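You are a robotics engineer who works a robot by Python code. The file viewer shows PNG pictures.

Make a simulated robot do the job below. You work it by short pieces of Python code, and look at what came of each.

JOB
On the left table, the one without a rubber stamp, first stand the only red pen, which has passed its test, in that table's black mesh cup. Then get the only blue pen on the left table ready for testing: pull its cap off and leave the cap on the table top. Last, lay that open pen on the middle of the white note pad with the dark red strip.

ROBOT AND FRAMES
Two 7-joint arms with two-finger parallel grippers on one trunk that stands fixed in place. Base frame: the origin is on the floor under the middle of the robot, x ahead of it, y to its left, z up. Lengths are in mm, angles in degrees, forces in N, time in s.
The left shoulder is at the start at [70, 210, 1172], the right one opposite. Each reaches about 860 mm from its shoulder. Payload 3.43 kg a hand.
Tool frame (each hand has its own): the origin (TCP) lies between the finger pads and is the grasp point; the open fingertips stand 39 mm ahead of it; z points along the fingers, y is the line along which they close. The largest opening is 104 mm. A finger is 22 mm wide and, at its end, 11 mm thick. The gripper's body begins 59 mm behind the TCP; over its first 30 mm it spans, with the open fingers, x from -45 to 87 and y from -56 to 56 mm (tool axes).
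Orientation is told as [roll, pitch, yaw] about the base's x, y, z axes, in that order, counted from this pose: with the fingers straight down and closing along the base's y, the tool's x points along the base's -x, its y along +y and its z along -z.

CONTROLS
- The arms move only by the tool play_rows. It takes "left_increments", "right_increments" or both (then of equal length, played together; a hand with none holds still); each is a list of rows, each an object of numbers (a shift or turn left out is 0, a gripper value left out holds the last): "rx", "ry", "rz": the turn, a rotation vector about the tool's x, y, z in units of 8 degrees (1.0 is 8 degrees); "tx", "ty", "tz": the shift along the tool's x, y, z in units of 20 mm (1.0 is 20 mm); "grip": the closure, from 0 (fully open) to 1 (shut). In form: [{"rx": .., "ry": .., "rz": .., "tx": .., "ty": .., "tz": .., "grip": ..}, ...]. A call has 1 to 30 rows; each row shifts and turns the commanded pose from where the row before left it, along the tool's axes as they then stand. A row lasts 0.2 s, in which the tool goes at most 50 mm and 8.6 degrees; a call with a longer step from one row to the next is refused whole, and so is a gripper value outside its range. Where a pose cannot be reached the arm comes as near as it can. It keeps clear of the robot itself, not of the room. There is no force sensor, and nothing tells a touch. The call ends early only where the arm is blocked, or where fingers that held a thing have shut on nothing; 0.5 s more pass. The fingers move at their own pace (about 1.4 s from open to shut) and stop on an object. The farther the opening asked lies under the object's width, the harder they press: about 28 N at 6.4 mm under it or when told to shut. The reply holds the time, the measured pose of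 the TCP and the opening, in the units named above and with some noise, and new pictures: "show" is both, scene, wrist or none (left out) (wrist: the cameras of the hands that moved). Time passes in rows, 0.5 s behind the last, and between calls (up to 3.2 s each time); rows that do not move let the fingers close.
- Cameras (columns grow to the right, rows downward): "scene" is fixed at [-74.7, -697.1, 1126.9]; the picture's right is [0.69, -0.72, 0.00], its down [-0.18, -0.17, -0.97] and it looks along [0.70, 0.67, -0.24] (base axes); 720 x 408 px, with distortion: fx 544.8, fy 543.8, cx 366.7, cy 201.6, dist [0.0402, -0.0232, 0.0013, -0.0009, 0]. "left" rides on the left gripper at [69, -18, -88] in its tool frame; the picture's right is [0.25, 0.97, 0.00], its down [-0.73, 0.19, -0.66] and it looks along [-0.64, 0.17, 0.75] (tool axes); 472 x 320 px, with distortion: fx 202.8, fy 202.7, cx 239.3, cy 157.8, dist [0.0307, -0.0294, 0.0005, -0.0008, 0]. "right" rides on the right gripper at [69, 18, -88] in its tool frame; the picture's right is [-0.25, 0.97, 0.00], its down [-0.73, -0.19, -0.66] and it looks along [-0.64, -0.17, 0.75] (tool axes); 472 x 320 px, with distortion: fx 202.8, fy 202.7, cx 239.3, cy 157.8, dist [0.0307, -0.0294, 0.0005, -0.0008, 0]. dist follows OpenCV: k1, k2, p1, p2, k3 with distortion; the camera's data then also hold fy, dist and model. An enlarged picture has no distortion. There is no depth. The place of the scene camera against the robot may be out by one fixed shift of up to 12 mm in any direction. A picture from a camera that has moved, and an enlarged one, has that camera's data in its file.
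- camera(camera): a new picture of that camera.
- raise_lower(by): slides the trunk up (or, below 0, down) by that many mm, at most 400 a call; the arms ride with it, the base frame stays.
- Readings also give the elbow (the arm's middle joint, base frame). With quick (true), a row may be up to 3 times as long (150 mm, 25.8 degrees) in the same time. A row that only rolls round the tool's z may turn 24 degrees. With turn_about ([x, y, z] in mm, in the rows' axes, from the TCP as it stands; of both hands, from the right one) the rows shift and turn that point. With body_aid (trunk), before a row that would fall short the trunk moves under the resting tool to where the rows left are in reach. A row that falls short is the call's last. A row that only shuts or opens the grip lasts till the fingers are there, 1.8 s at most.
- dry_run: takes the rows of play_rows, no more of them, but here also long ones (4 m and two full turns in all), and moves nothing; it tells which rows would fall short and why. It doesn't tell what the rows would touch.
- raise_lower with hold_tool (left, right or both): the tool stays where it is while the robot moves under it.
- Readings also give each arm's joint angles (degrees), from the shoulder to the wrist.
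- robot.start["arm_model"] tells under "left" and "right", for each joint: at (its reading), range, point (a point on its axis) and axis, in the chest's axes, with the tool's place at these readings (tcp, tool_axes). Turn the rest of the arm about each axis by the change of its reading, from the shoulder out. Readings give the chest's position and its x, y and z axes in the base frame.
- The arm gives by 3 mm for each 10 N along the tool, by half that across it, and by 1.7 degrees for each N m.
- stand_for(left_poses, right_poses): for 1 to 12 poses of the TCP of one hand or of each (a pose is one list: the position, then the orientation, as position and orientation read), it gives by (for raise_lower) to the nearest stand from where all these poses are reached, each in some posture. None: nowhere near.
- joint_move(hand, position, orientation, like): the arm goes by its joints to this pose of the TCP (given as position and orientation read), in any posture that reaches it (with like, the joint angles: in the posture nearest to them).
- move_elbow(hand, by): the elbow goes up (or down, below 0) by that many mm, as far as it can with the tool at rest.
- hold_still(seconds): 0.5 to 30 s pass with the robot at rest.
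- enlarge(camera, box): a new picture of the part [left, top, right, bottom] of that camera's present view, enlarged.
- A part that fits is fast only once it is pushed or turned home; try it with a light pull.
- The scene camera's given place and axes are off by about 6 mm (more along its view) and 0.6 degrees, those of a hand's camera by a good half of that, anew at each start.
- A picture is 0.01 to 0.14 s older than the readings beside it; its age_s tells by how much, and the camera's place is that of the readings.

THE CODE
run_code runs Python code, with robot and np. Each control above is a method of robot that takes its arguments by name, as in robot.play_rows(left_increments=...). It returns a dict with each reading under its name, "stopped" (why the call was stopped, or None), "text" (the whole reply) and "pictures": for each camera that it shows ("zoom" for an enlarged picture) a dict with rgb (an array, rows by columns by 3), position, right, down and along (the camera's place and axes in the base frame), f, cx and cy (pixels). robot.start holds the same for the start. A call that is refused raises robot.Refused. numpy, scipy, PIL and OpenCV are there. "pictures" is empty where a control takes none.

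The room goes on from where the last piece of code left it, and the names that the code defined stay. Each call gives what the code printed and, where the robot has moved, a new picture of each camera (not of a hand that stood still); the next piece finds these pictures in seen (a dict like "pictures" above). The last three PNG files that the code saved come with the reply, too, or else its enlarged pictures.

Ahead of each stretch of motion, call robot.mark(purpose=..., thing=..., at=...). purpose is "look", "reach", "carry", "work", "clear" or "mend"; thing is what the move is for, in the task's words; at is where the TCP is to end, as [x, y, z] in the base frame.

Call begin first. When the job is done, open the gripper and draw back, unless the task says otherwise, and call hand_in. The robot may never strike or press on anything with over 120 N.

Request:
begin()

```text
The code runs in /workdir/runs/start0.
time_s: 0.0
left_position: [509.8, 74.6, 1167.4]
left_orientation: [0.1, 0.0, 0.0]
left_opening: 103.8
left_joint angles: [135.3, 9.5, -113.5, 82.1, -83.7, 45.8, 155.7]
left_elbow: [329.9, 242.1, 1415.4]
right_position: [425.4, -396.4, 1069.2]
right_orientation: [0.0, 0.1, 0.0]
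right_opening: 103.9
right_joint angles: [-23.4, 133.5, 22.0, 110.9, -66.2, 33.1, 135.6]
right_elbow: [196.0, -461.1, 1394.5]
trunk travel left (down, up): [-667.0, 273.0]
chest position: [4.7, -2.4, 1170.9]
chest axes: [[1.0, -0.0002, -0.0036], [0.0002, 1.0, 0.0014], [0.0036, -0.0014, 1.0]]
at 0 s; pictures: scene, right, left
```

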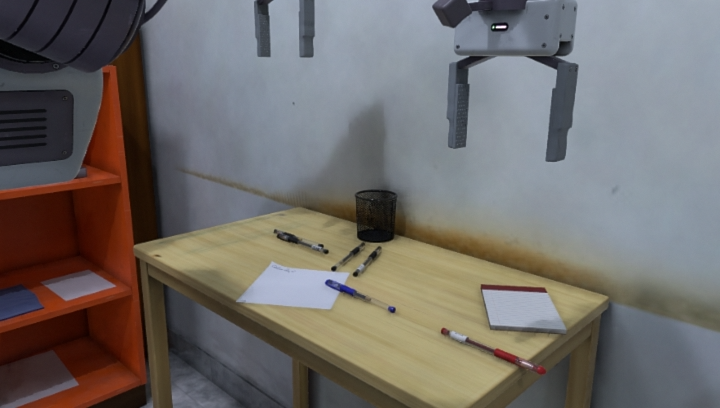

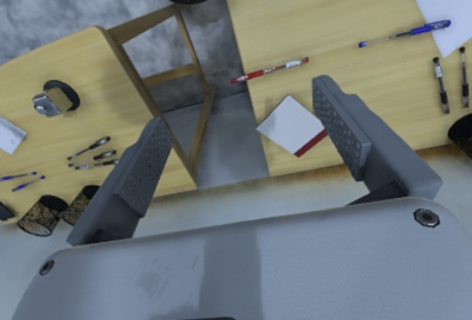

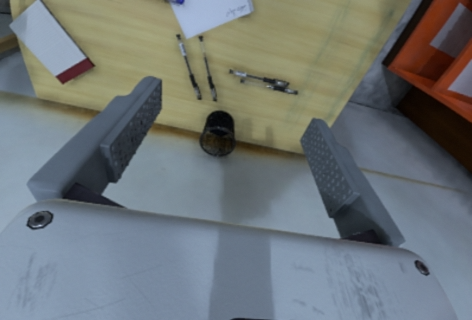

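```python
import numpy as np, cv2
from PIL import Image
s=robot.start
print(s.keys())
print(s['arm_model'])
for k,p in s['pictures'].items():
    print(k,{a:b for a,b in p.items() if a!='rgb'})
z1=robot.enlarge(camera='scene',box=[420,300,570,390])
z2=robot.enlarge(camera='scene',box=[300,250,420,330])
z3=robot.enlarge(camera='scene',box=[260,170,420,290])
print({a:b for a,b in z1['pictures']['zoom'].items() if a!='rgb'}, z1['pictures']['zoom']['rgb'].shape)
```

```text
dict_keys(['stopped', 'text', 'time_s', 'left_position', 'left_orientation', 'left_opening', 'left_joint angles', 'left_elbow', 'right_position', 'right_orientation', 'right_opening', 'right_joint angles', 'right_elbow', 'trunk travel left (down, up)', 'chest position', 'chest axes', 'pictures', 'arm_model'])
{'left': {'at': [135.34, 9.48, -113.47, 82.14, -83.69, 45.8, 155.72], 'range': [[-66.0, 170.0], [-23.0, 147.0], [-147.0, 147.0], [2.0, 144.0], [-84.0, 84.0], [-115.0, 115.0], [-172.0, 172.0]], 'point': [[65.8, 140.5, 0.3], [65.8, 211.2, 0.2], [139.4, 228.9, 75.2], [322.9, 242.6, 245.0], [449.3, 56.3, 250.7], [499.1, 78.6, 198.2], [499.5, 78.5, 143.2]], 'axis': [[0.0, -1.0, 0.0014], [-0.7138, 0.001, 0.7004], [-0.6908, -0.1657, -0.7038], [0.6088, 0.3918, -0.6898], [-0.631, -0.2878, -0.7204], [-0.411, 0.9116, -0.0043], [-0.0063, 0.0018, 1.0]], 'slides': [False, False, False, False, False, False, False], 'tcp': [500.4, 78.2, -1.3], 'tool_axes': [[-1.0, 0.0003, -0.0063], [0.0003, 1.0, -0.0018], [0.0063, -0.0018, -1.0]]}, 'right': {'at': [-23.39, 133.5, 21.96, 110.9, -66.16, 33.07, 135.65], 'range': [[-66.0, 170.0], [-23.0, 147.0], [-147.0, 147.0], [2.0, 144.0], [-84.0, 84.0], [-115.0, 115.0], [-172.0, 172.0]], 'point': [[65.8, -137.1, 0.7], [65.8, -207.8, 0.8], [94.6, -285.0, 68.3], [191.1, -457.3, 222.3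], [387.5, -363.8, 164.3], [417.4, -392.8, 101.1], [417.8, -392.9, 46.1]], 'axis': [[0.0, -1.0, 0.0014], [-0.9192, 0.0006, 0.3937], [0.271, -0.7245, 0.6338], [-0.0788, 0.6395, 0.7647], [0.5954, -0.585, 0.5506], [0.6995, 0.7147, 0.0029], [0.0063, -0.0021, -1.0]], 'slides': [False, False, False, False, False, False, False], 'tcp': [418.7, -393.2, -98.4], 'tool_axes': [[-1.0, 0.0005, -0.0063], [0.0005, 1.0, -0.0021], [0.0063, -0.0021, -1.0]]}}
scene {'position': array([ -74.7, -697.1, 1126.9]), 'right': array([ 0.6931, -0.7209,  0.    ]), 'down': array([-0.1756, -0.1688, -0.9699]), 'along': array([ 0.6992,  0.6722, -0.2435]), 'f': 544.8, 'cx': 366.7, 'cy': 201.6, 'fy': 543.8, 'dist': array([ 0.0402, -0.0232,  0.0013, -0.0009,  0.    ]), 'model': 'radial', 'age_s': 0.019}
right {'position': array([ 357.1, -378. , 1157.1]), 'right': array([2.542e-01, 9.671e-01, 6.000e-04]), 'down': array([ 0.7305, -0.1923,  0.6553]), 'along': array([ 0.6339, -0.1662, -0.7554]), 'f': 202.8, 'cx': 239.3, 'cy': 157.8, 'fy': 202.7, 'dist': array([ 0.0307, -0.0294,  0.0005, -0.0008,  0.    ]), 'model': 'radial', 'age_s': 0.018}
left {'position': array([ 440.3,   56.9, 1255.1]), 'right': array([-0.2531,  0.9674,  0.0018]), 'down': array([0.7293, 0.1895, 0.6574]), 'along': array([ 0.6356,  0.1677, -0.7536]), 'f': 202.8, 'cx': 239.3, 'cy': 157.8, 'fy': 202.7, 'dist': array([ 0.0307, -0.0294,  0.0005, -0.0008,  0.    ]), 'model': 'radial', 'age_s': 0.044}
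{'position': array([ -74.7, -697.1, 1126.9]), 'right': array([ 0.6931, -0.7209,  0.    ]), 'down': array([-0.1756, -0.1688, -0.9699]), 'along': array([ 0.6992,  0.6722, -0.2435]), 'f': 2497.7, 'cx': -225.2, 'cy': -448.8, 'age_s': 0.019} (411, 720, 3)
at 0 s; pictures: 002_zoom.png, 003_zoom.png, 004_zoom.png
```

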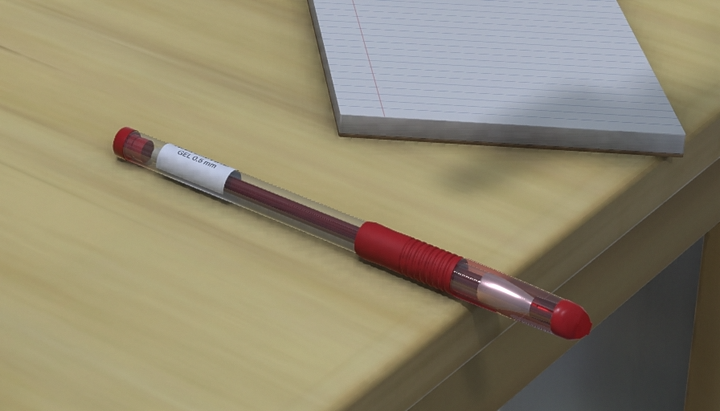

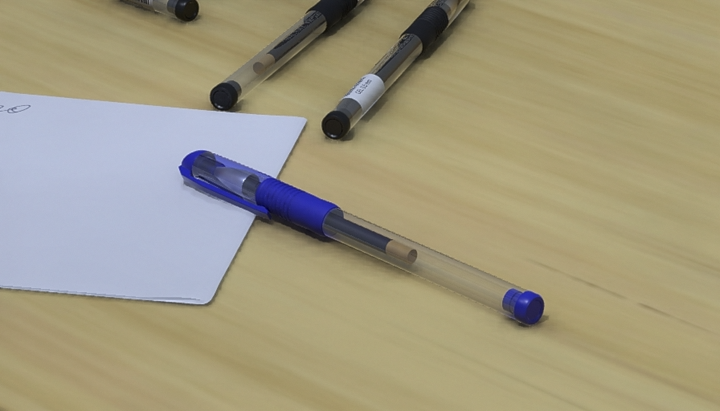

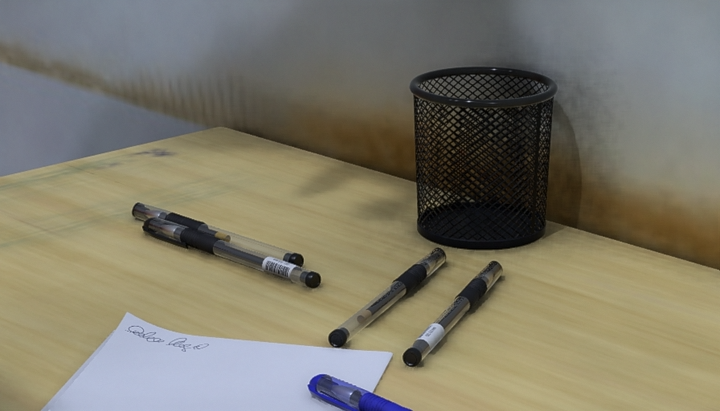

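```python
Z={}
Z['s_red']=z1['pictures']['zoom'];Z['s_blue']=z2['pictures']['zoom'];Z['s_cup']=z3['pictures']['zoom']
def zoom(name,cam,box):
    r=robot.enlarge(camera=cam,box=box); Z[name]=r['pictures']['zoom']; print(name,Z[name]['rgb'].shape); return Z[name]
zoom('r_red','right',[220,40,340,120])
zoom('r_blue','right',[350,0,470,80])
zoom('r_pad','right',[235,85,355,165])
```

```text
r_red (319, 472, 3)
r_blue (319, 472, 3)
r_pad (319, 472, 3)
at 0 s; pictures: 005_zoom.png, 006_zoom.png, 007_zoom.png
```

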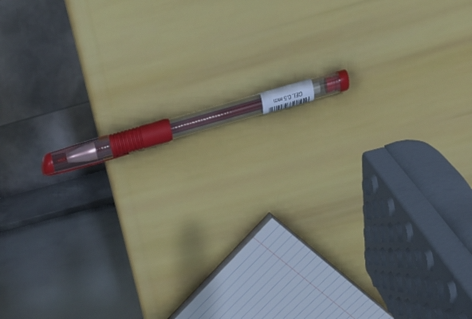

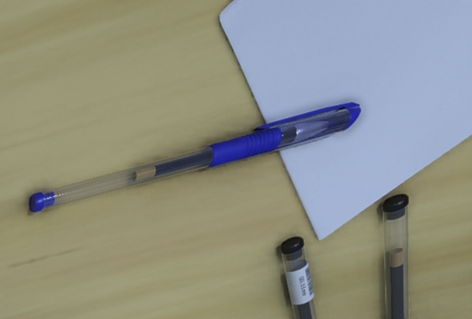

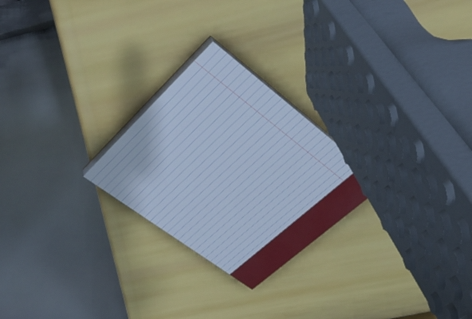

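```python
zoom('l_cup','left',[160,90,280,170])
zoom('s_pad','scene',[460,265,620,355])
zoom('l_all','left',[0,0,270,180])
```

```text
l_cup (319, 472, 3)
s_pad (411, 720, 3)
l_all (319, 472, 3)
at 0 s; pictures: 008_zoom.png, 009_zoom.png, 010_zoom.png
```

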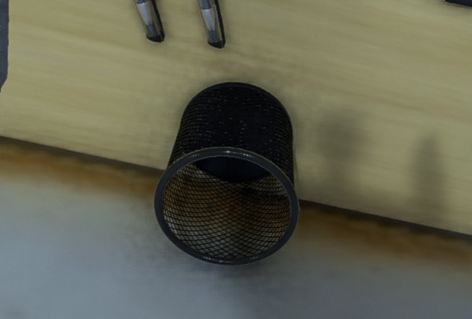

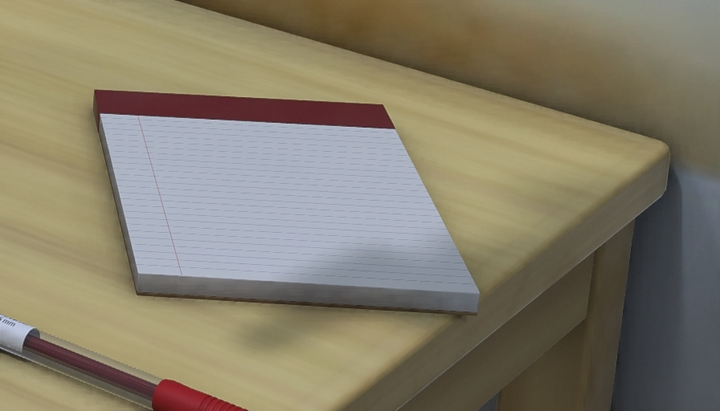

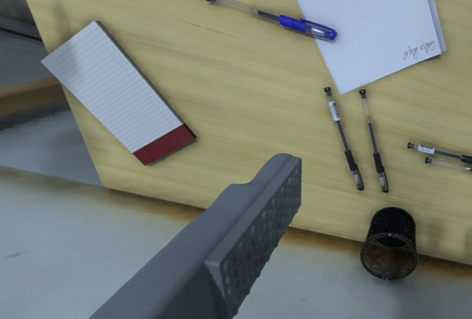

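```python
def ray(p,u,v):
    if 'dist' in p:
        K=np.array([[p['f'],0,p['cx']],[0,p['fy'],p['cy']],[0,0,1]])
        x,y=cv2.undistortPoints(np.array([[[u,v]]],float),K,np.array(p['dist']))[0,0]
    else:
        x=(u-p['cx'])/p['f'];y=(v-p['cy'])/p['f']
    d=np.array(p['along'])+x*np.array(p['right'])+y*np.array(p['down'])
    return np.array(p['position'],float),d/np.linalg.norm(d)
def tri(obs):
    A=np.zeros((3,3));b=np.zeros(3);R=[]
    for p,u,v in obs:
        if isinstance(p,str):p=Z[p]
        o,d=ray(p,u,v);M=np.eye(3)-np.outer(d,d);A+=M;b+=M@o;R.append((o,M))
    X=np.linalg.solve(A,b)
    return X.round(1),[round(float(np.linalg.norm(M@(X-o))),1) for o,M in R]
def onz(p,u,v,z):
    if isinstance(p,str):p=Z[p]
    o,d=ray(p,u,v);return (o+d*(z-o[2])/d[2]).round(1)
def proj(p,X):
    if isinstance(p,str):p=Z[p]
    d=np.array(X,float)-p['position'];c=np.array([d@p['right'],d@p['down'],d@p['along']])
    if 'dist' in p:
        K=np.array([[p['f'],0,p['cx']],[0,p['fy'],p['cy']],[0,0,1]])
        return cv2.projectPoints(c.reshape(1,3),np.zeros(3),np.zeros(3),K,np.array(p['dist']))[0][0,0]
    return np.array([p['cx']+p['f']*c[0]/c[2],p['cy']+p['f']*c[1]/c[2]])
print('red tail',tri([('s_red',118,141),('r_red',348,79)]))
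print('red cap tip',tri([('s_red',588,326),('r_red',43,165)]))
print('red grip rear',tri([('s_red',363,240),('r_red',171,130)]))
print('red grip front',tri([('s_red',457,273),('r_red',110,146)]))
print('blue tail',tri([('s_blue',537,310),('r_blue',30,204)]))
print('blue cap tip',tri([('s_blue',187,163),('r_blue',359,113),('l_all',337,35)]))
print('blue grip rear',tri([('s_blue',334,222),('r_blue',211,156),('l_all',279,19)]))
print('blue grip front',tri([('s_blue',263,192),('r_blue',279,137)]))
print('paper corner',tri([('s_blue',306,118),('r_blue',319,239),('l_all',340,94)]))
print('paper corner2',tri([('s_blue',209,304),('r_blue',219,15)]))
print('pad c1',tri([('s_pad',139,274),('r_pad',212,39),('l_all',95,21)]))
print('pad c2',tri([('s_pad',478,294),('r_pad',84,177),('l_all',41,61)]))
print('pad c3',tri([('s_pad',384,105),('r_pad',252,290),('l_all',145,166)]))
print('pad c4',tri([('s_pad',96,90),('l_all',195,138)]))
print('cup rim',tri([('s_cup',483,85),('l_cup',226,206)]))
print('black1 tail',tri([('s_blue',334,126),('r_blue',292,244),('l_all',328,89)]))
print('black2 tail',tri([('s_blue',222,97),('r_blue',396,202),('l_all',362,91)]))
print('table corner',tri([('s_pad',669,146),('l_all',103,186)]))
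```

```text
red tail (array([ 493.2, -289.4,  768.9]), [4.5, 4.5])
red cap tip (array([ 498.8, -436.4,  764. ]), [6.8, 6.8])
red grip rear (array([ 496.7, -371.3,  765.5]), [5.2, 5.2])
red grip front (array([ 496.1, -400.9,  767. ]), [5.1, 5.1])
blue tail (array([ 490.1, -206.6,  773.5]), [3.5, 3.5])
blue cap tip (array([497.8, -41.6, 762.3]), [9.1, 7.7, 5.8])
blue grip rear (array([ 499.4, -109. ,  762.1]), [8.6, 7.0, 5.1])
blue grip front (array([487.1, -96.7, 778.8]), [2.4, 2.4])
paper corner (array([561.6, -33.1, 757. ]), [9.5, 8.4, 5.5])
paper corner2 (array([ 431.5, -132.5,  771.2]), [2.2, 2.2])
pad c1 (array([ 558.3, -324.4,  759.1]), [9.7, 6.2, 5.5])
pad c2 (array([ 622.6, -407. ,  758.4]), [8.8, 4.2, 5.0])
pad c3 (array([ 739.6, -317.3,  758.6]), [9.6, 5.7, 4.5])
pad c4 (array([ 677.8, -234. ,  761. ]), [7.8, 7.8])
cup rim (array([749.9,  77.4, 854. ]), [7.8, 7.8])
black1 tail (array([559.4, -48.9, 759.1]), [9.5, 8.1, 5.6])
black2 tail (array([549.3,  -3.8, 760.8]), [8.9, 8.3, 5.1])
table corner (array([ 802. , -401.3,  750.5]), [5.8, 5.8])
at 0 s; pictures: none, as the robot has not moved
```

```python
zoom('s_rg','scene',[400,0,690,170])
zoom('s_rf','scene',[435,100,585,170])
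zoom('s_lf','scene',[230,0,340,66])
```

```text
s_rg (411, 720, 3)
s_rf (411, 720, 3)
s_lf (411, 720, 3)
at 0 s; pictures: 011_zoom.png, 012_zoom.png, 013_zoom.png
```

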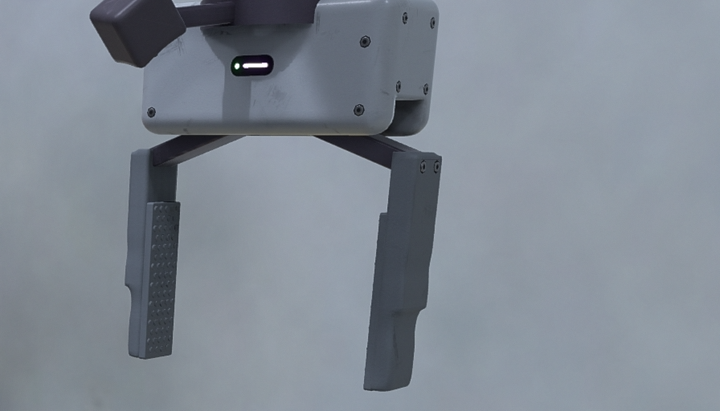

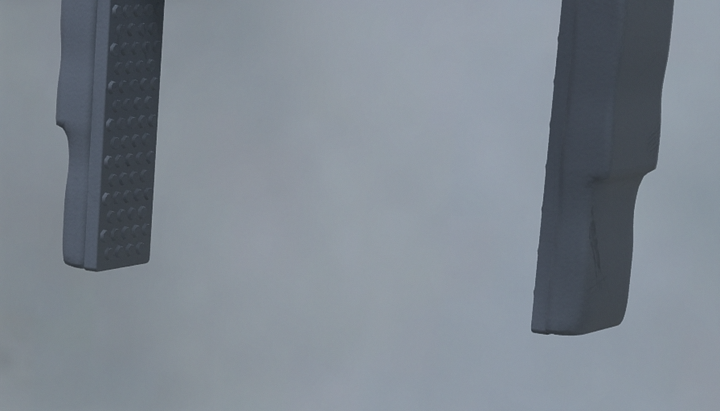

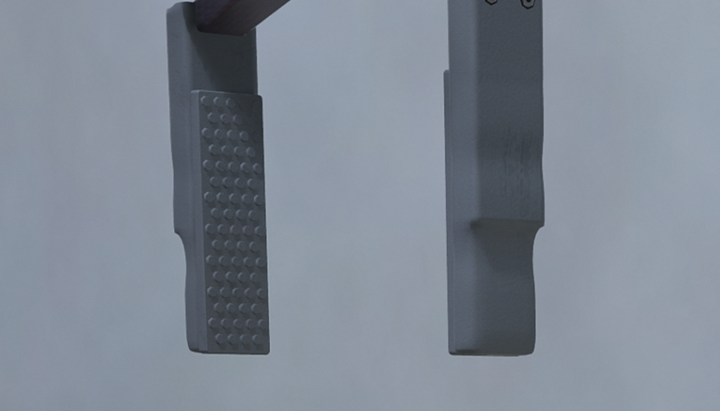

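```python
from scipy.spatial.transform import Rotation as Rot
R0=np.diag([-1.,1,-1])
def RfromO(o): return Rot.from_euler('xyz',o,degrees=True).as_matrix()@R0
def OfromR(R): return Rot.from_matrix(R@R0.T).as_euler('xyz',degrees=True)
def pose(r,h): return np.array(r[h+'_position'],float),RfromO(r[h+'_orientation'])
for h,zn in(('right','s_rf'),('left','s_lf')):
    p,R=pose(s,h)
    for c in([11,52,39],[-11,52,39],[11,-52,39],[-11,-52,39]):
        X=p+R@c
        print(h,c,X.round(1),proj(zn,X).round(1),proj(s['pictures'][h],X).round(1))
zoom('r_f1','right',[290,60,380,120])
zoom('r_f2','right',[110,100,200,160])
zoom('r_other','right',[0,40,240,240])
```

```text
right [11, 52, 39] [ 414.3 -344.4 1030.2] [ 40.3 302. ] [314.9  80.9]
right [-11, 52, 39] [ 436.3 -344.4 1030.2] [ 96.  291.3] [315.4 111.8]
right [11, -52, 39] [ 414.3 -448.4 1030.2] [459.2 359.1] [163.3 118.4]
right [-11, -52, 39] [ 436.3 -448.4 1030.2] [510.3 345.5] [177.4 142.7]
left [11, 52, 39] [ 498.8  126.7 1128.5] [167.1 396.2] [313.3 119.3]
left [-11, 52, 39] [ 520.8  126.7 1128.5] [231.8 396.3] [299.5 143.3]
left [11, -52, 39] [ 498.8   22.7 1128.3] [400.4 396.5] [161.9  82. ]
left [-11, -52, 39] [ 520.8   22.7 1128.3] [466.1 396.6] [161.6 112.8]
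r_f1 (319, 472, 3)
r_f2 (319, 472, 3)
r_other (319, 472, 3)
at 0 s; pictures: 014_zoom.png, 015_zoom.png, 016_zoom.png
```

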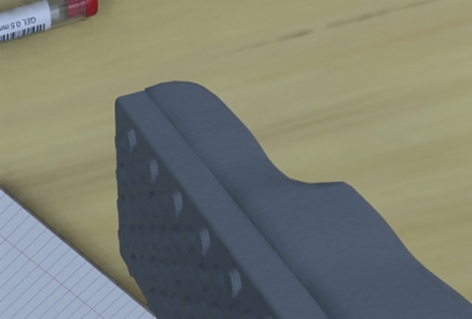

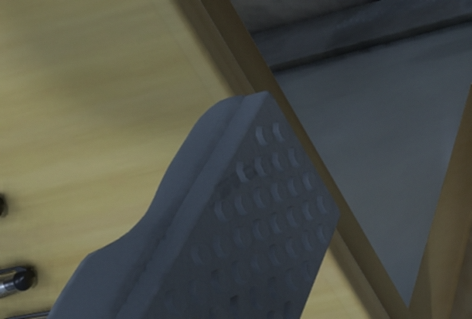

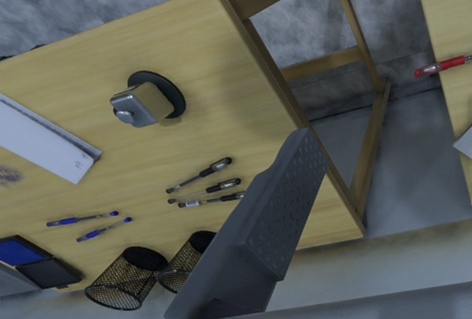

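```python
from scipy.optimize import least_squares
CAM={'s':np.zeros(6),'r':np.zeros(6),'l':np.zeros(6)}
def corr(name,c=None):
    p=Z[name]; c=CAM[name[0]] if c is None else c
    A=np.array([p['right'],p['down'],p['along']]).T
    U,_,Vt=np.linalg.svd(A);A=U@Vt
    B=A@Rot.from_rotvec(np.radians(c[3:])).as_matrix()
    q=dict(p);q['position']=np.array(p['position'])+A@c[:3];q['right'],q['down'],q['along']=B.T
    return q
PT={
'red_tail':[('s_red',118,141),('r_red',348,79)],
'red_tip':[('s_red',588,326),('r_red',43,169)],
'red_g0':[('s_red',365,240),('r_red',171,130)],
'red_g1':[('s_red',459,275),('r_red',110,146)],
'blue_tail':[('s_blue',535,310),('r_blue',30,204)],
'blue_tip':[('s_blue',184,163),('r_blue',359,109),('l_all',337,34)],
'blue_g0':[('s_blue',334,224),('r_blue',211,156),('l_all',279,19)],
'blue_g1':[('s_blue',265,194),('r_blue',279,137)],
'pap1':[('s_blue',306,118),('r_blue',319,239),('l_all',340,94)],
'pap2':[('s_blue',209,304),('r_blue',219,15)],
'pad1':[('s_pad',139,274),('r_pad',212,39),('l_all',95,21)],
'pad2':[('s_pad',478,294),('r_pad',84,177),('l_all',41,61)],
'pad3':[('s_pad',384,105),('r_pad',252,290),('l_all',145,166)],
'pad4':[('s_pad',96,90),('l_all',195,138)],
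'cup':[('s_cup',483,85),('l_cup',226,206)],
'bk1':[('s_blue',335,125),('r_blue',292,245),('l_all',328,89)],
'bk2':[('s_blue',223,96),('r_blue',396,203),('l_all',362,91)],
'tab':[('s_pad',669,146),('l_all',103,186)]}
KN=[]
pr,Rr=pose(s,'right');pl,Rl=pose(s,'left')
for n,u,v,c in [('s_rf',97,271,[11,52,39]),('s_rf',149,263,[-11,52,39]),('s_rf',531,332,[11,-52,39]),('r_f1',115,97,[11,52,39]),('r_f2',268,91,[11,-52,39]),('r_f2',340,214,[-11,-52,39])]: KN.append((n,u,v,pr+Rr@c,1.0))
for n,u,v,c in [('s_lf',207,353,[11,52,39]),('s_lf',269,354,[-11,52,39]),('s_lf',449,355,[11,-52,39])]: KN.append((n,u,v,pl+Rl@c,1.0))
def perp(p,u,v,X):
    o,d=ray(p,u,v);e=X-o;return e-d*(e@d)
def BA(extra=None):
    names=list(PT)
    x0=np.concatenate([CAM['s'],CAM['r'],CAM['l']]+[tri([(corr(n),u,v) for n,u,v in PT[k]])[0] for k in names])
    def f(x):
        C={'s':x[:6],'r':x[6:12],'l':x[12:18]};cache={}
        def g(n):
            if n not in cache:cache[n]=corr(n,C[n[0]])
            return cache[n]
        r=[C['s']/[8,8,9,.5,.5,.5],C['r']/[2.5,2.5,3,.3,.3,.3],C['l']/[2.5,2.5,3,.3,.3,.3]]
        P={k:x[18+3*i:21+3*i] for i,k in enumerate(names)}
        for k in names:
            for n,u,v in PT[k]: r.append(perp(g(n),u,v,P[k])/(1.8 if n=='l_all' else 1.0))
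        for n,u,v,X,sg in KN: r.append(perp(g(n),u,v,X)/sg)
        if extra: r.append(np.array(extra(P)))
        return np.concatenate(r)
    sol=least_squares(f,x0,loss='soft_l1');x=sol.x
    CAM.update({'s':x[:6],'r':x[6:12],'l':x[12:18]})
    cov=np.linalg.inv(sol.jac.T@sol.jac);sd=np.sqrt(np.diag(cov))
    print({k:v.round(2) for k,v in CAM.items()})
    P={}
    for i,k in enumerate(names):
        P[k]=x[18+3*i:21+3*i]
        print(k,P[k].round(1),'sd',sd[18+3*i:21+3*i].round(1),[round(float(np.linalg.norm(perp(corr(n),u,v,P[k]))),1) for n,u,v in PT[k]])
    print([round(float(np.linalg.norm(perp(corr(n),u,v,X))),1) for n,u,v,X,_ in KN])
    return P
def ex(P):
    ks=['red_tail','red_g0','red_g1','blue_tail','blue_g0','bk1','bk2'];zz=np.array([P[k][2] for k in ks])
    z2=np.array([P['pad%d'%i][2] for i in(1,2,3,4)])
    return list((zz-zz.mean())/0.8)+list((z2-z2.mean())/0.7)
P=BA(ex)
```

```text
{'s': array([-12.07,   2.98,   6.14,  -0.36,   0.05,  -0.37]), 'r': array([ 1.02,  1.64, -0.44, -0.04,  0.17,  0.46]), 'l': array([-0.72, -0.01, -1.28,  0.08, -0.05, -0.05])}
red_tail [ 497.7 -279.2  757.1] sd [1.9 1.4 2.6] [0.5, 0.4]
red_tip [ 501.9 -429.9  756.3] sd [2.1 1.4 3. ] [0.5, 0.5]
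red_g0 [ 499.1 -364.   757.1] sd [1.9 1.2 2.6] [0.5, 0.3]
red_g1 [ 498.9 -394.   757.5] sd [1.9 1.2 2.6] [0.4, 0.3]
blue_tail [ 497.4 -191.1  757.4] sd [2.  1.9 2.6] [0.6, 0.6]
blue_tip [494.9 -38.9 759.4] sd [2.1 2.6 2.6] [0.3, 0.4, 0.7]
blue_g0 [ 498.4 -104.9  757.7] sd [2.1 2.3 2.6] [0.4, 1.1, 2.1]
blue_g1 [498.  -73.7 758.6] sd [2.5 2.9 3. ] [0.6, 0.6]
pap1 [560.2 -30.1 754. ] sd [2.5 2.6 2.8] [0.4, 0.5, 0.6]
pap2 [ 437.7 -113.7  753.8] sd [2.  2.5 2.9] [0.0, 0.0]
pad1 [ 555.6 -321.3  759. ] sd [2.3 1.4 3.1] [0.5, 0.6, 1.1]
pad2 [ 620.  -403.1  759. ] sd [2.7 1.4 3.1] [0.4, 0.6, 0.9]
pad3 [ 736.5 -314.   759. ] sd [3.5 1.6 3.2] [0.2, 0.2, 0.4]
pad4 [ 672.4 -231.4  759.1] sd [3.3 1.9 3.1] [0.4, 1.1]
cup [746.4  80.5 847.3] sd [3.9 2.9 2.9] [0.2, 0.2]
bk1 [558.1 -46.4 757.1] sd [2.4 2.5 2.6] [0.2, 0.4, 0.8]
bk2 [ 5.486e+02 -2.000e-01  7.574e+02] sd [2.4 2.7 2.6] [0.3, 0.1, 0.6]
tab [ 794.9 -396.3  750.3] sd [4.4 2.1 3.9] [0.3, 1.2]
[0.4, 0.6, 0.7, 0.2, 0.3, 0.6, 0.1, 0.8, 0.9]
at 0 s; pictures: none, as the robot has not moved
```

```python
from scipy.spatial.transform import Slerp, RotationSpline
from scipy.interpolate import CubicSpline, PchipInterpolator
def Rap(a,p): return Rot.from_euler('z',a,degrees=True).as_matrix()@Rot.from_euler('y',-p,degrees=True).as_matrix()@R0
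def row(p0,Ra,p1,Rb,g=None):
    t=Ra.T@(np.array(p1)-p0)/20; r=np.degrees(Rot.from_matrix(Ra.T@Rb).as_rotvec())/8
    d=dict(tx=float(t[0]),ty=float(t[1]),tz=float(t[2]),rx=float(r[0]),ry=float(r[1]),rz=float(r[2]))
    if g is not None:d['grip']=float(g)
    return d
def rows_of(poses,gr=None):
    return [row(*poses[i],*poses[i+1],None if gr is None else gr[i]) for i in range(len(poses)-1)]
def G(mm): return 1-mm/104
def bez(C,t):
    C=[np.array(c,float) for c in C]
    while len(C)>1:C=[(1-t)*a+t*b for a,b in zip(C[:-1],C[1:])]
    return C[0]
def ease(n,ramp=3):
    w=np.array([min(1,(i+.7)/ramp,(n-i-.3)/ramp) for i in range(n)]);return np.concatenate([[0],np.cumsum(w)/w.sum()])
def curve(C,Ra,Rb,n,r0=0,r1=1,ramp=3):
    ts=np.linspace(0,1,400);pts=np.array([bez(C,t) for t in ts]);L=np.concatenate([[0],np.cumsum(np.linalg.norm(np.diff(pts,axis=0),axis=1))])
    sl=Slerp([0,1],Rot.from_matrix([Ra,Rb]));out=[]
    for e in ease(n,ramp):
        t=np.interp(e*L[-1],L,ts) if L[-1]>1e-6 else e
        out.append((bez(C,t),sl(float(np.clip((e-r0)/(r1-r0),0,1))).as_matrix()))
    return out
def mx(rows): return round(max(20*np.linalg.norm([r['tx'],r['ty'],r['tz']]) for r in rows),1),round(max(8*np.linalg.norm([r['rx'],r['ry'],r['rz']]) for r in rows),1)
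Rg=Rap(90,0)
for a,p in((45,70),(60,70),(30,70),(75,70)):
    Rc=Rap(a,p);gp=np.array([746+20*np.cos(np.radians(a)),80+20*np.sin(np.radians(a)),876]);tc=gp-Rc[:,2]*65
    ps=[(pr,Rr),(np.array([498,-305,880.]),Rg),(np.array([498,-305,815.]),Rg),(np.array([498,-305,900.]),Rg),(tc+[0,0,120],Rc),(tc,Rc)]
    d=robot.dry_run(right_increments=rows_of(ps));print(a,p,d['text'])
Rgl=Rap(-90,0)
print(robot.dry_run(left_increments=rows_of([(pl,Rl),(np.array([498,-55,880.]),Rgl),(np.array([498,-55,815.]),Rgl)]))['text'])
```

```text
45 70 right hand would fall short: row 2, 4, 5 (row 2: joint 1, 2 at its end (1 is at the shoulder); short by 17.0 mm and 0.0 degrees; another posture of the arm reaches the last pose; with body_aid the robot looks for a place from which the rows are in reach)
60 70 right hand would fall short: row 2, 4, 5 (row 2: joint 1, 2 at its end (1 is at the shoulder); short by 17.0 mm and 0.0 degrees; another posture of the arm reaches the last pose; with body_aid the robot looks for a place from which the rows are in reach)
30 70 right hand would fall short: row 2, 4, 5 (row 2: joint 1, 2 at its end (1 is at the shoulder); short by 17.0 mm and 0.0 degrees; another posture of the arm reaches the last pose; with body_aid the robot looks for a place from which the rows are in reach)
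75 70 right hand would fall short: row 2, 4, 5 (row 2: joint 1, 2 at its end (1 is at the shoulder); short by 17.0 mm and 0.0 degrees; another posture of the arm reaches the last pose; with body_aid the robot looks for a place from which the rows are in reach)
every row is in reach
at 0 s; pictures: scene
```

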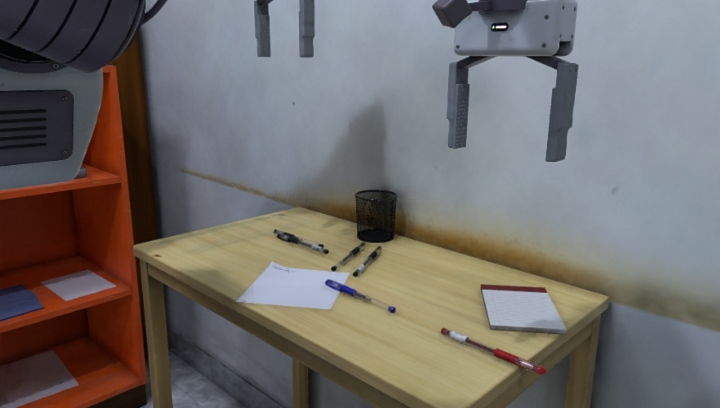

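```python
AM=s['arm_model'];CH=np.array(s['chest position']);CA=np.array(s['chest axes']).T
def rodr(a,th):
    K=np.array([[0,-a[2],a[1]],[a[2],0,-a[0]],[-a[1],a[0],0]]);return np.eye(3)+np.sin(th)*K+(1-np.cos(th))*K@K
def fk(h,q,dz=0,full=False):
    m=AM[h];R=np.eye(3);t=np.zeros(3);pts=[];axs=[]
    for i in range(7):
        a=np.array(m['axis'][i]);a=a/np.linalg.norm(a);c=np.array(m['point'][i])
        pts.append(CH+[0,0,dz]+CA@(R@c+t));axs.append(CA@R@a)
        Ri=rodr(a,np.radians(q[i]-m['at'][i]));t=t+R@(c-Ri@c);R=R@Ri
    p=CH+[0,0,dz]+CA@(R@np.array(m['tcp'])+t);Rt=CA@R@np.array(m['tool_axes']).T
    return (p,Rt,np.array(pts),np.array(axs)) if full else (p,Rt)
print(fk('right',s['right_joint angles']))
def ik(h,p,R,q0,dz=0,it=60,center=0.0):
    q=np.array(q0,float);rg=np.array(AM[h]['range']);mid=rg.mean(1);hw=(rg[:,1]-rg[:,0])/2
    for k in range(it):
        pp,RR,pts,axs=fk(h,q,dz,True)
        e=np.concatenate([(p-pp)/300,Rot.from_matrix(R@RR.T).as_rotvec()])
        J=np.vstack([np.cross(axs,pp-pts).T/300,axs.T])
        free=np.ones(7,bool)
        for _ in range(3):
            Jf=J*free;Ji=Jf.T@np.linalg.inv(Jf@Jf.T+1e-4*np.eye(6));dq=Ji@e
            if center and k<it-8: dq=dq+free*((np.eye(7)-Ji@Jf)@(-center*((q-mid)/hw)**5))
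            dq=np.degrees(dq);bad=((q>=rg[:,1]-1e-6)&(dq>0))|((q<=rg[:,0]+1e-6)&(dq<0))
            if not bad.any():break
            free&=~bad
        dq*=min(1,12/(np.abs(dq).max()+1e-9));q=np.clip(q+dq,rg[:,0],rg[:,1])
        if not center and np.linalg.norm(e)<1e-4:break
    pp,RR,pts,_=fk(h,q,dz,True)
    return q,np.linalg.norm(p-pp),np.degrees(Rot.from_matrix(R@RR.T).magnitude()),pts[3],np.minimum(q-rg[:,0],rg[:,1]-q).min()
np.set_printoptions(suppress=True,linewidth=200)
def cup_pose(a,p,ext=65):
    Rc=Rap(a,p);gp=np.array([746+20*np.cos(np.radians(a)),80+20*np.sin(np.radians(a)),876]);return gp-Rc[:,2]*ext,Rc
def track(h,ps,q,dz,center=0.1,n=6):
    for i in range(len(ps)-1):
        for pp,RR in curve([ps[i][0],ps[i+1][0]],ps[i][1],ps[i+1][1],n,ramp=1)[1:]:
            q,e1,e2,el,mg=ik(h,pp,RR,q,dz,it=20,center=center)
        print('   ',i+1,q.round(0),'err',round(e1,1),round(e2,1),'elbow',el.round(0),'margin',round(mg,1))
    return q
for dz in(0,-100,-180):
  for a,p in((45,70),(65,70)):
    tc,Rc=cup_pose(a,p);print(dz,a,p)
    track('right',[(pr+[0,0,dz],Rr),(np.array([498,-305,815.]),Rg),(tc+[0,0,120],Rc),(tc,Rc),(np.array([498,-165,815.]),Rg),(np.array([625,-335,822.]),Rap(37,0))],s['right_joint angles'],dz)
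```

```text
(array([ 422.88898619, -395.41937911, 1070.52339943]), array([[-1.00002392e+00, -2.39867904e-04,  2.24838743e-03],
       [-2.22869276e-04,  1.00000314e+00, -5.61067863e-04],
       [-2.24748752e-03, -5.64019822e-04, -1.00002682e+00]]))
0 45 70
    1 [-66. 147.  24. 102. -35.  10.  62.] err 11.3 1.2 elbow [ 360. -393. 1270.] margin 0.0
    2 [-66. 147.  54. 103.  -2. -13. 112.] err 121.3 3.4 elbow [ 362. -383. 1281.] margin 0.0
    3 [-66. 147.  44. 106.   3. -14. 111.] err 182.3 8.3 elbow [ 362. -386. 1277.] margin 0.0
    4 [-66. 147.  39. 113. -41.   4.  74.] err 66.6 7.6 elbow [ 362. -388. 1275.] margin 0.0
    5 [-66. 147.  25.  84. -33.  21. 106.] err 61.6 6.9 elbow [ 360. -393. 1270.] margin 0.0
0 65 70
    1 [-66. 147.  24. 102. -35.  10.  62.] err 11.3 1.2 elbow [ 360. -393. 1270.] margin 0.0
    2 [-66. 147.  50.  95.   5.   7. 104.] err 125.8 6.2 elbow [ 362. -384. 1280.] margin 0.0
    3 [-66. 147.  42. 100.   7.   3. 102.] err 185.4 10.9 elbow [ 362. -387. 1276.] margin 0.0
    4 [-66. 147.  39. 113. -41.   4.  74.] err 66.6 7.6 elbow [ 362. -388. 1275.] margin 0.0
    5 [-66. 147.  25.  84. -33.  21. 106.] err 61.6 6.9 elbow [ 360. -393. 1270.] margin 0.0
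-100 45 70
    1 [-56. 144.  33. 104. -50.  18.  61.] err 0.0 0.0 elbow [ 331. -408. 1214.] margin 3.4
    2 [-66. 147.  62.  99.  -6. -10. 113.] err 85.4 1.9 elbow [ 362. -381. 1185.] margin 0.0
    3 [-66. 147.  52. 104.  -2. -13. 112.] err 130.3 4.2 elbow [ 362. -384. 1181.] margin 0.0
    4 [-66. 147.  57. 111. -61.  11.  76.] err 26.5 4.1 elbow [ 362. -382. 1183.] margin 0.0
    5 [-66. 147.  41.  74. -56.  27.  95.] err 25.0 4.0 elbow [ 362. -387. 1176.] margin 0.0
-100 65 70
    1 [-56. 144.  33. 104. -50.  18.  61.] err 0.0 0.0 elbow [ 331. -408. 1214.] margin 3.4
    2 [-66. 147.  58.  90.   2.  12. 106.] err 91.7 3.6 elbow [ 362. -382. 1184.] margin 0.0
    3 [-66. 147.  49.  96.   5.   7. 104.] err 134.5 7.1 elbow [ 362. -384. 1179.] margin 0.0
    4 [-66. 147.  57. 111. -61.  11.  76.] err 26.5 4.1 elbow [ 362. -382. 1183.] margin 0.0
    5 [-66. 147.  41.  74. -56.  27.  95.] err 25.0 4.0 elbow [ 362. -387. 1176.] margin 0.0
-180 45 70
    1 [-47. 144.  35. 104. -57.  27.  59.] err 0.0 0.0 elbow [ 303. -406. 1177.] margin 3.2
    2 [-66. 147.  74.  96. -16.  -7. 113.] err 72.1 3.5 elbow [ 360. -379. 1111.] margin 0.0
    3 [-66. 147.  57. 101.  -2. -11. 112.] err 97.4 1.4 elbow [ 362. -382. 1103.] margin 0.0
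    4 [-66. 147.  74. 107. -79.  18.  74.] err 13.9 2.4 elbow [ 360. -379. 1111.] margin 0.0
    5 [-66. 147.  58.  65. -78.  25.  82.] err 18.6 3.3 elbow [ 362. -382. 1103.] margin 0.0
-180 65 70
    1 [-47. 144.  35. 104. -57.  27.  59.] err 0.0 0.0 elbow [ 303. -406. 1177.] margin 3.2
    2 [-66. 147.  69.  86.  -7.  16. 106.] err 78.3 4.1 elbow [ 361. -380. 1109.] margin 0.0
    3 [-66. 147.  54.  93.   5.  10. 105.] err 103.4 3.9 elbow [ 362. -383. 1101.] margin 0.0
    4 [-66. 147.  74. 107. -79.  18.  74.] err 13.9 2.4 elbow [ 360. -379. 1111.] margin 0.0
    5 [-66. 147.  58.  65. -78.  25.  82.] err 18.6 3.3 elbow [ 362. -382. 1103.] margin 0.0
at 0 s; pictures: none, as the robot has not moved
```

```python
rng=np.random.default_rng(0)
def sols(h,p,R,dz,N=25):
    rg=np.array(AM[h]['range']);out=[]
    for k in range(N):
        q,e1,e2,el,mg=ik(h,p,R,rng.uniform(rg[:,0],rg[:,1]),dz,it=70,center=0.15)
        if e1<1 and e2<.5 and all(np.abs(q-o[0]).max()>15 for o in out):out.append((q,el,mg))
    return out
pre=np.array([498,-305,890.])
for dz in(0,-100):
    print('dz',dz)
    for nm,(p_,R_) in dict(pre=(pre,Rg),cup45=cup_pose(45,70),cup65=cup_pose(65,70)).items():
        for q,el,mg in sols('right',p_,R_,dz):print(nm,q.round(0),el.round(0),round(mg,1))
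tc,Rc=cup_pose(45,70)
print(robot.stand_for(right_poses=[[498,-305,815,0,0,90],list(tc)+list(OfromR(Rc)),[498,-165,815,0,0,90],[625,-335,822,0,0,37]],left_poses=[[498,-55,815,0,0,-90]])['text'])
```

```text
dz 0
pre [109. -18. 124. 102.  59.  12.  98.] [ 402. -126. 1270.] 5.2
pre [-60. 144.  34. 103. -49.  15.  60.] [ 339. -408. 1297.] 3.4
pre [ 105.   46. -117.  100.  -72.    7.   53.] [ 332. -446. 1227.] 11.6
cup45 [ 51.  13. -49.  69. -26. -16.  46.] [ 354. -266.  963.] 35.7
cup45 [ 67.  19. -86.  71.  -7. -10.  74.] [ 390. -298. 1039.] 42.1
cup65 [ 66.  12. -66.  44. -34.  21.  46.] [ 399. -255. 1041.] 34.7
cup65 [ 81.  -7. 147.  21.  61. -22. 172.] [ 417. -181. 1092.] 0.0
cup65 [  77.  -23.   95.   36.   48.  -66. -152.] [ 400.  -99. 1093.] 0.0
cup65 [ 73.  15. -94.  49. -10.  26.  71.] [ 406. -270. 1067.] 37.5
cup65 [ 64.   8. -50.  38. -46.  15.  32.] [ 397. -238. 1032.] 31.2
cup65 [ 58.  -9.  32.  26. -58. -45. -27.] [ 384. -173. 1006.] 14.4
dz -100
pre [ 122.   44. -123.  102.  -76.   20.   54.] [ 312. -437. 1202.] 8.3
pre [-48. 143.  36. 104. -58.  26.  59.] [ 305. -409. 1251.] 3.9
pre [123. -18. 124. 104.  61.  25.  97.] [ 370. -124. 1244.] 5.0
cup45 [ 60.  15. -48.  78. -35. -23.  59.] [ 382. -282.  913.] 38.2
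cup45 [ 50.   4. -22.  76. -46. -34.  39.] [ 361. -221.  865.] 26.6
cup45 [ 75.  22. -79.  80. -19. -16.  80.] [ 401. -314.  987.] 44.8
cup65 [ 81.  19. -86.  60. -21.  20.  73.] [ 412. -297. 1017.] 42.0
cup65 [ 75.  17. -71.  57. -34.  16.  61.] [ 409. -289.  993.] 40.3
cup65 [ 97. -14. 140.  40.  70. -29. 172.] [ 420. -144. 1090.] 0.0
cup65 [ 70.  13. -50.  52. -49.   8.  46.] [ 407. -268.  968.] 35.4
cup65 [  90.  -23.  103.   40.   69.  -59. -167.] [ 409.  -99. 1066.] 0.0
by: -100.0
at 0 s; pictures: scene
```

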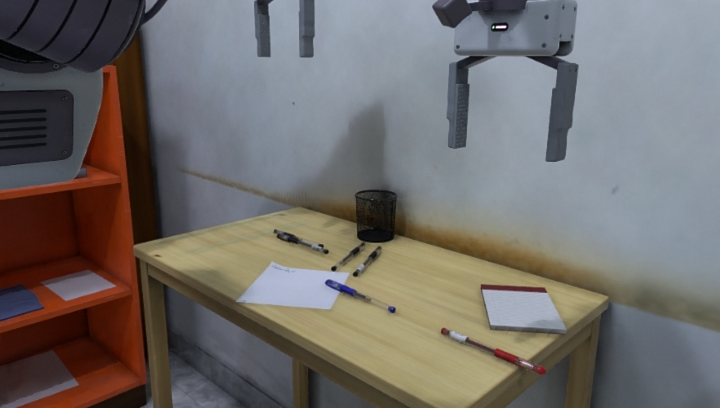

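```python
qn=[105,46,-117,100,-72,7,53]
for dz in(0,-100):
    tc,Rc=cup_pose(50,70);print(dz)
    track('right',[(pre,Rg),(np.array([498,-305,815.]),Rg),(tc+[0,0,120],Rc),(tc,Rc),(np.array([498,-165,815.]),Rg),(np.array([498,-175,815.]),Rap(90,10)),(np.array([615,-341,822.]),Rap(37,0))],qn,dz)
    print(' left')
    track('left',[(pl+[0,0,dz],Rl),(np.array([498,-55,880.]),Rgl),(np.array([498,-55,815.]),Rgl),(np.array([498,-30,880.]),Rap(-90,30)),(np.array([498,-20,880.]),Rap(-90,60)),(np.array([620,-80,815.]),Rap(-90,0))],s['left_joint angles'],dz)
q0=np.array(s['right_joint angles'])
for t in np.linspace(0,1,11):
    p_,R_,pts,_=fk('right',q0+(np.array(qn)-q0)*t,0,True);print(round(t,1),p_.round(0),R_[:,2].round(2),pts[3].round(0))
```

```text
0
    1 [  92.   46. -112.   95.  -69.   -0.   49.] err 0.0 0.0 elbow [ 340. -444. 1170.] margin 14.8
    2 [ 75.  22. -74.  77. -25.  -9.  76.] err 0.0 0.0 elbow [ 402. -314. 1092.] margin 44.7
    3 [ 62.  18. -72.  67. -17.  -4.  62.] err 0.0 0.0 elbow [ 381. -291. 1016.] margin 40.8
    4 [  90.   28. -109.   97.  -71.   -2.   69.] err 0.0 0.0 elbow [ 397. -352. 1163.] margin 12.9
    5 [  88.   36. -106.   99.  -64.    1.   61.] err 0.0 0.0 elbow [ 373. -398. 1154.] margin 19.9
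    6 [  89.   29. -113.   49.  -72.   14.   75.] err 0.0 0.0 elbow [ 394. -359. 1155.] margin 12.1
 left
    1 [ 103.   -6. -116.   82.  -64.   16.   89.] err 0.0 0.0 elbow [ 415.  144. 1236.] margin 16.9
    2 [  92.   -6. -113.   75.  -68.    7.   83.] err 0.0 0.0 elbow [ 421.  143. 1170.] margin 16.3
    3 [ 86.  22. -96.  97. -54.   4.  75.] err 0.0 0.0 elbow [ 410.  314. 1147.] margin 29.7
    4 [ 65.  36. -80.  98. -37.  13.  56.] err 0.0 0.0 elbow [ 350.  392. 1046.] margin 46.4
    5 [  92.  -23. -147.   36.  -46.   44.   77.] err 12.3 2.1 elbow [ 392.   55. 1155.] margin 0.0
-100
    1 [ 110.   45. -119.  101.  -73.   11.   54.] err 0.0 0.0 elbow [ 328. -445. 1148.] margin 11.0
    2 [ 89.  22. -78.  78. -31.  -7.  89.] err 0.0 0.0 elbow [ 410. -317. 1070.] margin 45.3
    3 [ 72.  21. -73.  76. -24.  -9.  73.] err 0.0 0.0 elbow [ 399. -312.  976.] margin 44.2
    4 [ 107.   28. -114.  104.  -72.   11.   74.] err 0.0 0.0 elbow [ 386. -353. 1153.] margin 12.5
    5 [ 104.   37. -111.  105.  -66.   12.   69.] err 0.0 0.0 elbow [ 364. -401. 1136.] margin 17.8
    6 [ 104.   30. -122.   57.  -75.   24.   79.] err 0.0 0.0 elbow [ 386. -365. 1131.] margin 8.8
 left
    1 [ 116.   -6. -116.   84.  -64.   29.   91.] err 0.0 0.0 elbow [ 390.  147. 1216.] margin 17.5
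    2 [ 107.   -5. -114.   83.  -67.   19.   89.] err 0.0 0.0 elbow [ 410.  148. 1160.] margin 17.5
    3 [101.  23. -97. 101. -55.  13.  85.] err 0.0 0.0 elbow [ 405.  317. 1130.] margin 28.9
    4 [ 78.  38. -81. 105. -38.  15.  70.] err 0.0 0.0 elbow [ 362.  405. 1012.] margin 38.6
    5 [ 105.  -23. -147.   42.  -46.   52.   81.] err 6.2 1.1 elbow [ 387.   55. 1127.] margin 0.0
0.0 [ 423. -395. 1071.] [ 0. -0. -1.] [ 197. -460. 1392.]
0.1 [ 393. -462. 1063.] [ 0.08  0.05 -1.  ] [ 138. -500. 1368.]
0.2 [ 364. -499. 1031.] [ 0.13  0.13 -0.98] [  94. -531. 1325.]
0.3 [ 349. -505.  982.] [ 0.16  0.23 -0.96] [  73. -552. 1271.]
0.4 [ 350. -484.  931.] [ 0.16  0.34 -0.93] [  76. -564. 1215.]
0.5 [ 366. -442.  888.] [ 0.13  0.42 -0.9 ] [ 102. -565. 1166.]
0.6 [ 390. -392.  859.] [ 0.07  0.47 -0.88] [ 145. -557. 1134.]
0.7 [ 415. -343.  846.] [ 0.    0.46 -0.89] [ 198. -539. 1124.]
0.8 [ 441. -309.  846.] [-0.04  0.37 -0.93] [ 253. -514. 1137.]
0.9 [ 469. -295.  859.] [-0.05  0.22 -0.98] [ 300. -483. 1173.]
1.0 [ 501. -307.  889.] [ 0.01  0.   -1.  ] [ 331. -447. 1227.]
at 0 s; pictures: none, as the robot has not moved
```

```python
robot.mark(purpose='reach',thing='red pen',at=[498,-302,910])
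r=robot.joint_move(hand='right',position=[498,-302,910],orientation=[0,0,90],like=[108,45,-118,101,-72,9,54])
print(r['text'])
```

```text
time_s: 5.5
left_position: [509.5, 74.7, 1167.5]
left_orientation: [0.1, 0.0, 0.0]
left_opening: 103.8
left_joint angles: [135.4, 9.4, -113.3, 82.1, -83.9, 45.9, 155.7]
left_elbow: [325.6, 237.3, 1417.1]
right_position: [498.0, -301.6, 910.1]
right_orientation: [-0.1, 0.0, 90.1]
right_opening: 103.9
right_joint angles: [109.1, 45.8, -118.2, 102.8, -73.1, 9.5, 55.2]
right_elbow: [328.5, -444.6, 1245.1]
trunk travel left (down, up): [-667.0, 273.0]
chest position: [5.6, -1.9, 1171.7]
chest axes: [[1.0, 0.0, -0.0041], [0.0, 1.0, 0.0012], [0.0041, -0.0012, 1.0]]
at 6 s; pictures: scene, right
```

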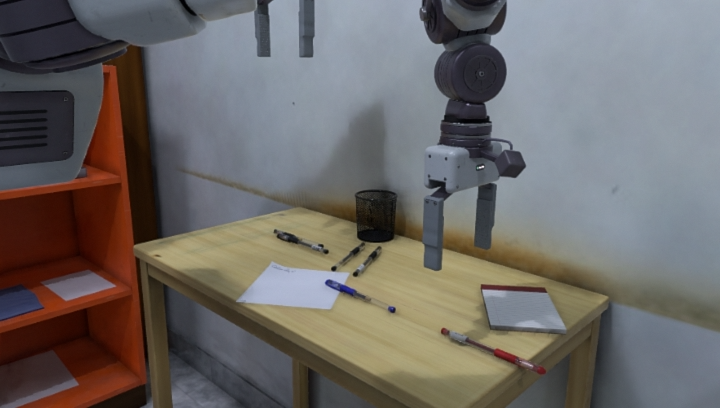

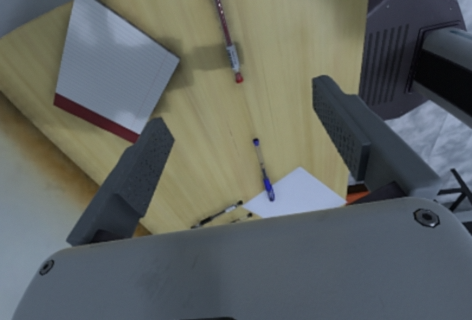

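```python
r_pre=r
zoom('r2_red','right',[170,10,290,90])
zoom('r2_blue','right',[200,130,320,210])
zoom('s2_rf','scene',[390,205,520,280])
```

```text
r2_red (319, 472, 3)
r2_blue (319, 472, 3)
s2_rf (411, 720, 3)
at 6 s; pictures: 027_zoom.png, 028_zoom.png, 029_zoom.png
```

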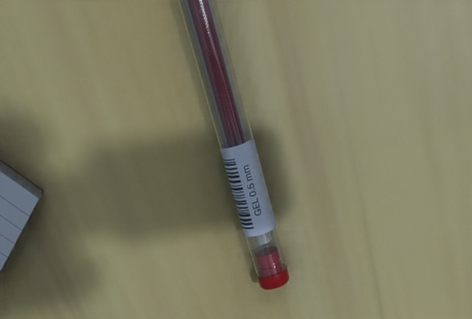

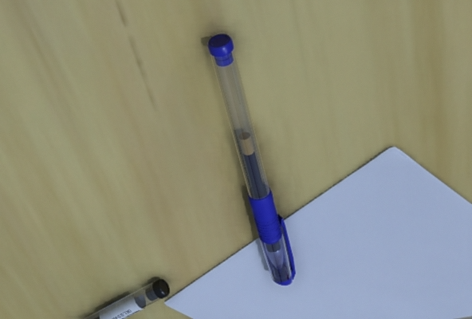

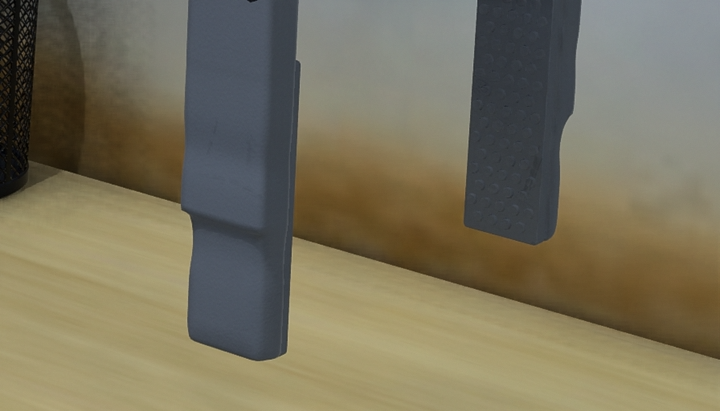

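```python
zoom('r2_pad','right',[10,0,230,150])
```

```text
r2_pad (319, 472, 3)
at 6 s; pictures: 030_zoom.png
```

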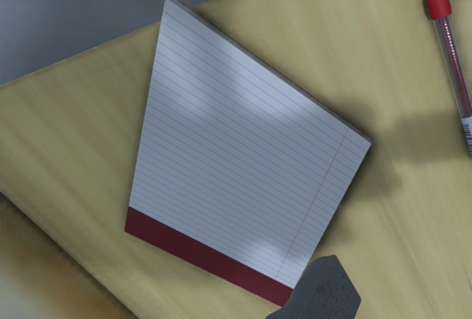

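```python
PT['red_tail'].append(('r2_red',275,283));PT['blue_tail'].append(('r2_blue',220,42));PT['blue_g0'].append(('r2_blue',262,195));PT['pap1'].append(('r2_blue',164,302));PT['pap2'].append(('r2_blue',395,145));PT['bk1'].append(('r2_blue',160,288))
PT['pad1'].append(('r2_pad',370,144));PT['pad3'].append(('r2_pad',124,231))
p_,R_=pose(r,'right')
for n,u,v,c in [('s2_rf',286,353,[11,52,39]),('s2_rf',535,245,[11,-52,39]),('s2_rf',464,226,[-11,-52,39])]: KN.append((n,u,v,p_+R_@c,0.8))
P=BA(ex)
def go(h,poses,gr=None,show='none',**k):
    rows=rows_of(poses,gr);print('rows',len(rows),'max',mx(rows))
    r=robot.play_rows(**{h+'_increments':rows},**k)
    print({a:r[a] for a in('stopped',h+'_position',h+'_orientation',h+'_opening',h+'_joint angles','chest position')});return r
tgt=np.array([P['red_tail'][0]+0.3,-302,858.])
robot.mark(purpose='reach',thing='red pen',at=tgt.tolist())
r=go('right',curve([p_,tgt],R_,Rg,6),[G(x) for x in(88,72,56,42,30,30)])
```

```text
{'s': array([-12.84,   3.3 ,   4.31,  -0.36,   0.13,  -0.44]), 'r': array([ 1.71,  1.26, -1.34, -0.27,  0.05,  0.42]), 'l': array([-0.27,  0.65, -1.09, -0.02,  0.01, -0.08])}
red_tail [ 499.5 -279.3  755.7] sd [0.9 0.9 1.3] [0.7, 0.1, 0.7]
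red_tip [ 503.3 -430.6  755.1] sd [1.4 0.9 1.8] [0.4, 0.4]
red_g0 [ 500.7 -364.3  755.7] sd [1.1 0.9 1.3] [0.5, 0.2]
red_g1 [ 500.4 -394.5  756.1] sd [1.1 0.9 1.3] [0.5, 0.3]
blue_tail [ 499.2 -190.3  756. ] sd [0.9 1.2 1.2] [0.4, 0.9, 0.5]
blue_tip [496.4 -38.1 757.9] sd [1.4 1.7 1.6] [0.3, 0.4, 0.7]
blue_g0 [ 499.5 -104.1  756.6] sd [1.1 1.5 1.3] [1.0, 0.7, 2.4, 1.4]
blue_g1 [499.4 -73.1 757.2] sd [1.8 2.3 2.1] [0.6, 0.6]
pap1 [562.4 -29.2 752.1] sd [1.3 1.7 1.6] [0.9, 0.3, 0.4, 0.6]
pap2 [ 438.7 -113.5  752.4] sd [0.9 1.5 1.5] [0.2, 0.3, 0.4]
pad1 [ 558.1 -321.2  757.6] sd [1.1 0.8 1.5] [0.3, 1.2, 0.7, 0.7]
pad2 [ 622.4 -403.7  757.6] sd [1.5 1.  1.5] [0.4, 0.6, 1.0]
pad3 [ 739.4 -314.   757.7] sd [1.8 1.1 1.6] [0.2, 0.7, 0.5, 0.7]
pad4 [ 674.9 -231.2  757.7] sd [2.1 1.5 1.5] [0.5, 1.2]
cup [749.   81.8 846.3] sd [2.4 2.  1.8] [0.3, 0.3]
bk1 [560.1 -45.7 755.5] sd [1.2 1.5 1.3] [0.4, 0.2, 0.8, 0.8]
bk2 [550.3   0.7 756. ] sd [1.4 1.7 1.2] [0.3, 0.1, 0.7]
tab [ 798.2 -396.8  749. ] sd [2.8 1.5 2.1] [0.3, 0.9]
[0.5, 0.2, 1.2, 0.7, 0.3, 0.3, 0.3, 0.9, 0.9, 1.1, 0.2, 0.7]
rows 6 max (np.float64(13.8), np.float64(0.0))
{'stopped': None, 'right_position': [498.8, -303.0, 857.3], 'right_orientation': [0.2, -0.2, 90.0], 'right_opening': 30.4, 'right_joint angles': [102.1, 45.1, -119.0, 99.8, -68.5, 5.0, 53.5], 'chest position': [5.7, -1.9, 1171.7]}
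at 7 s; pictures: scene, right
```

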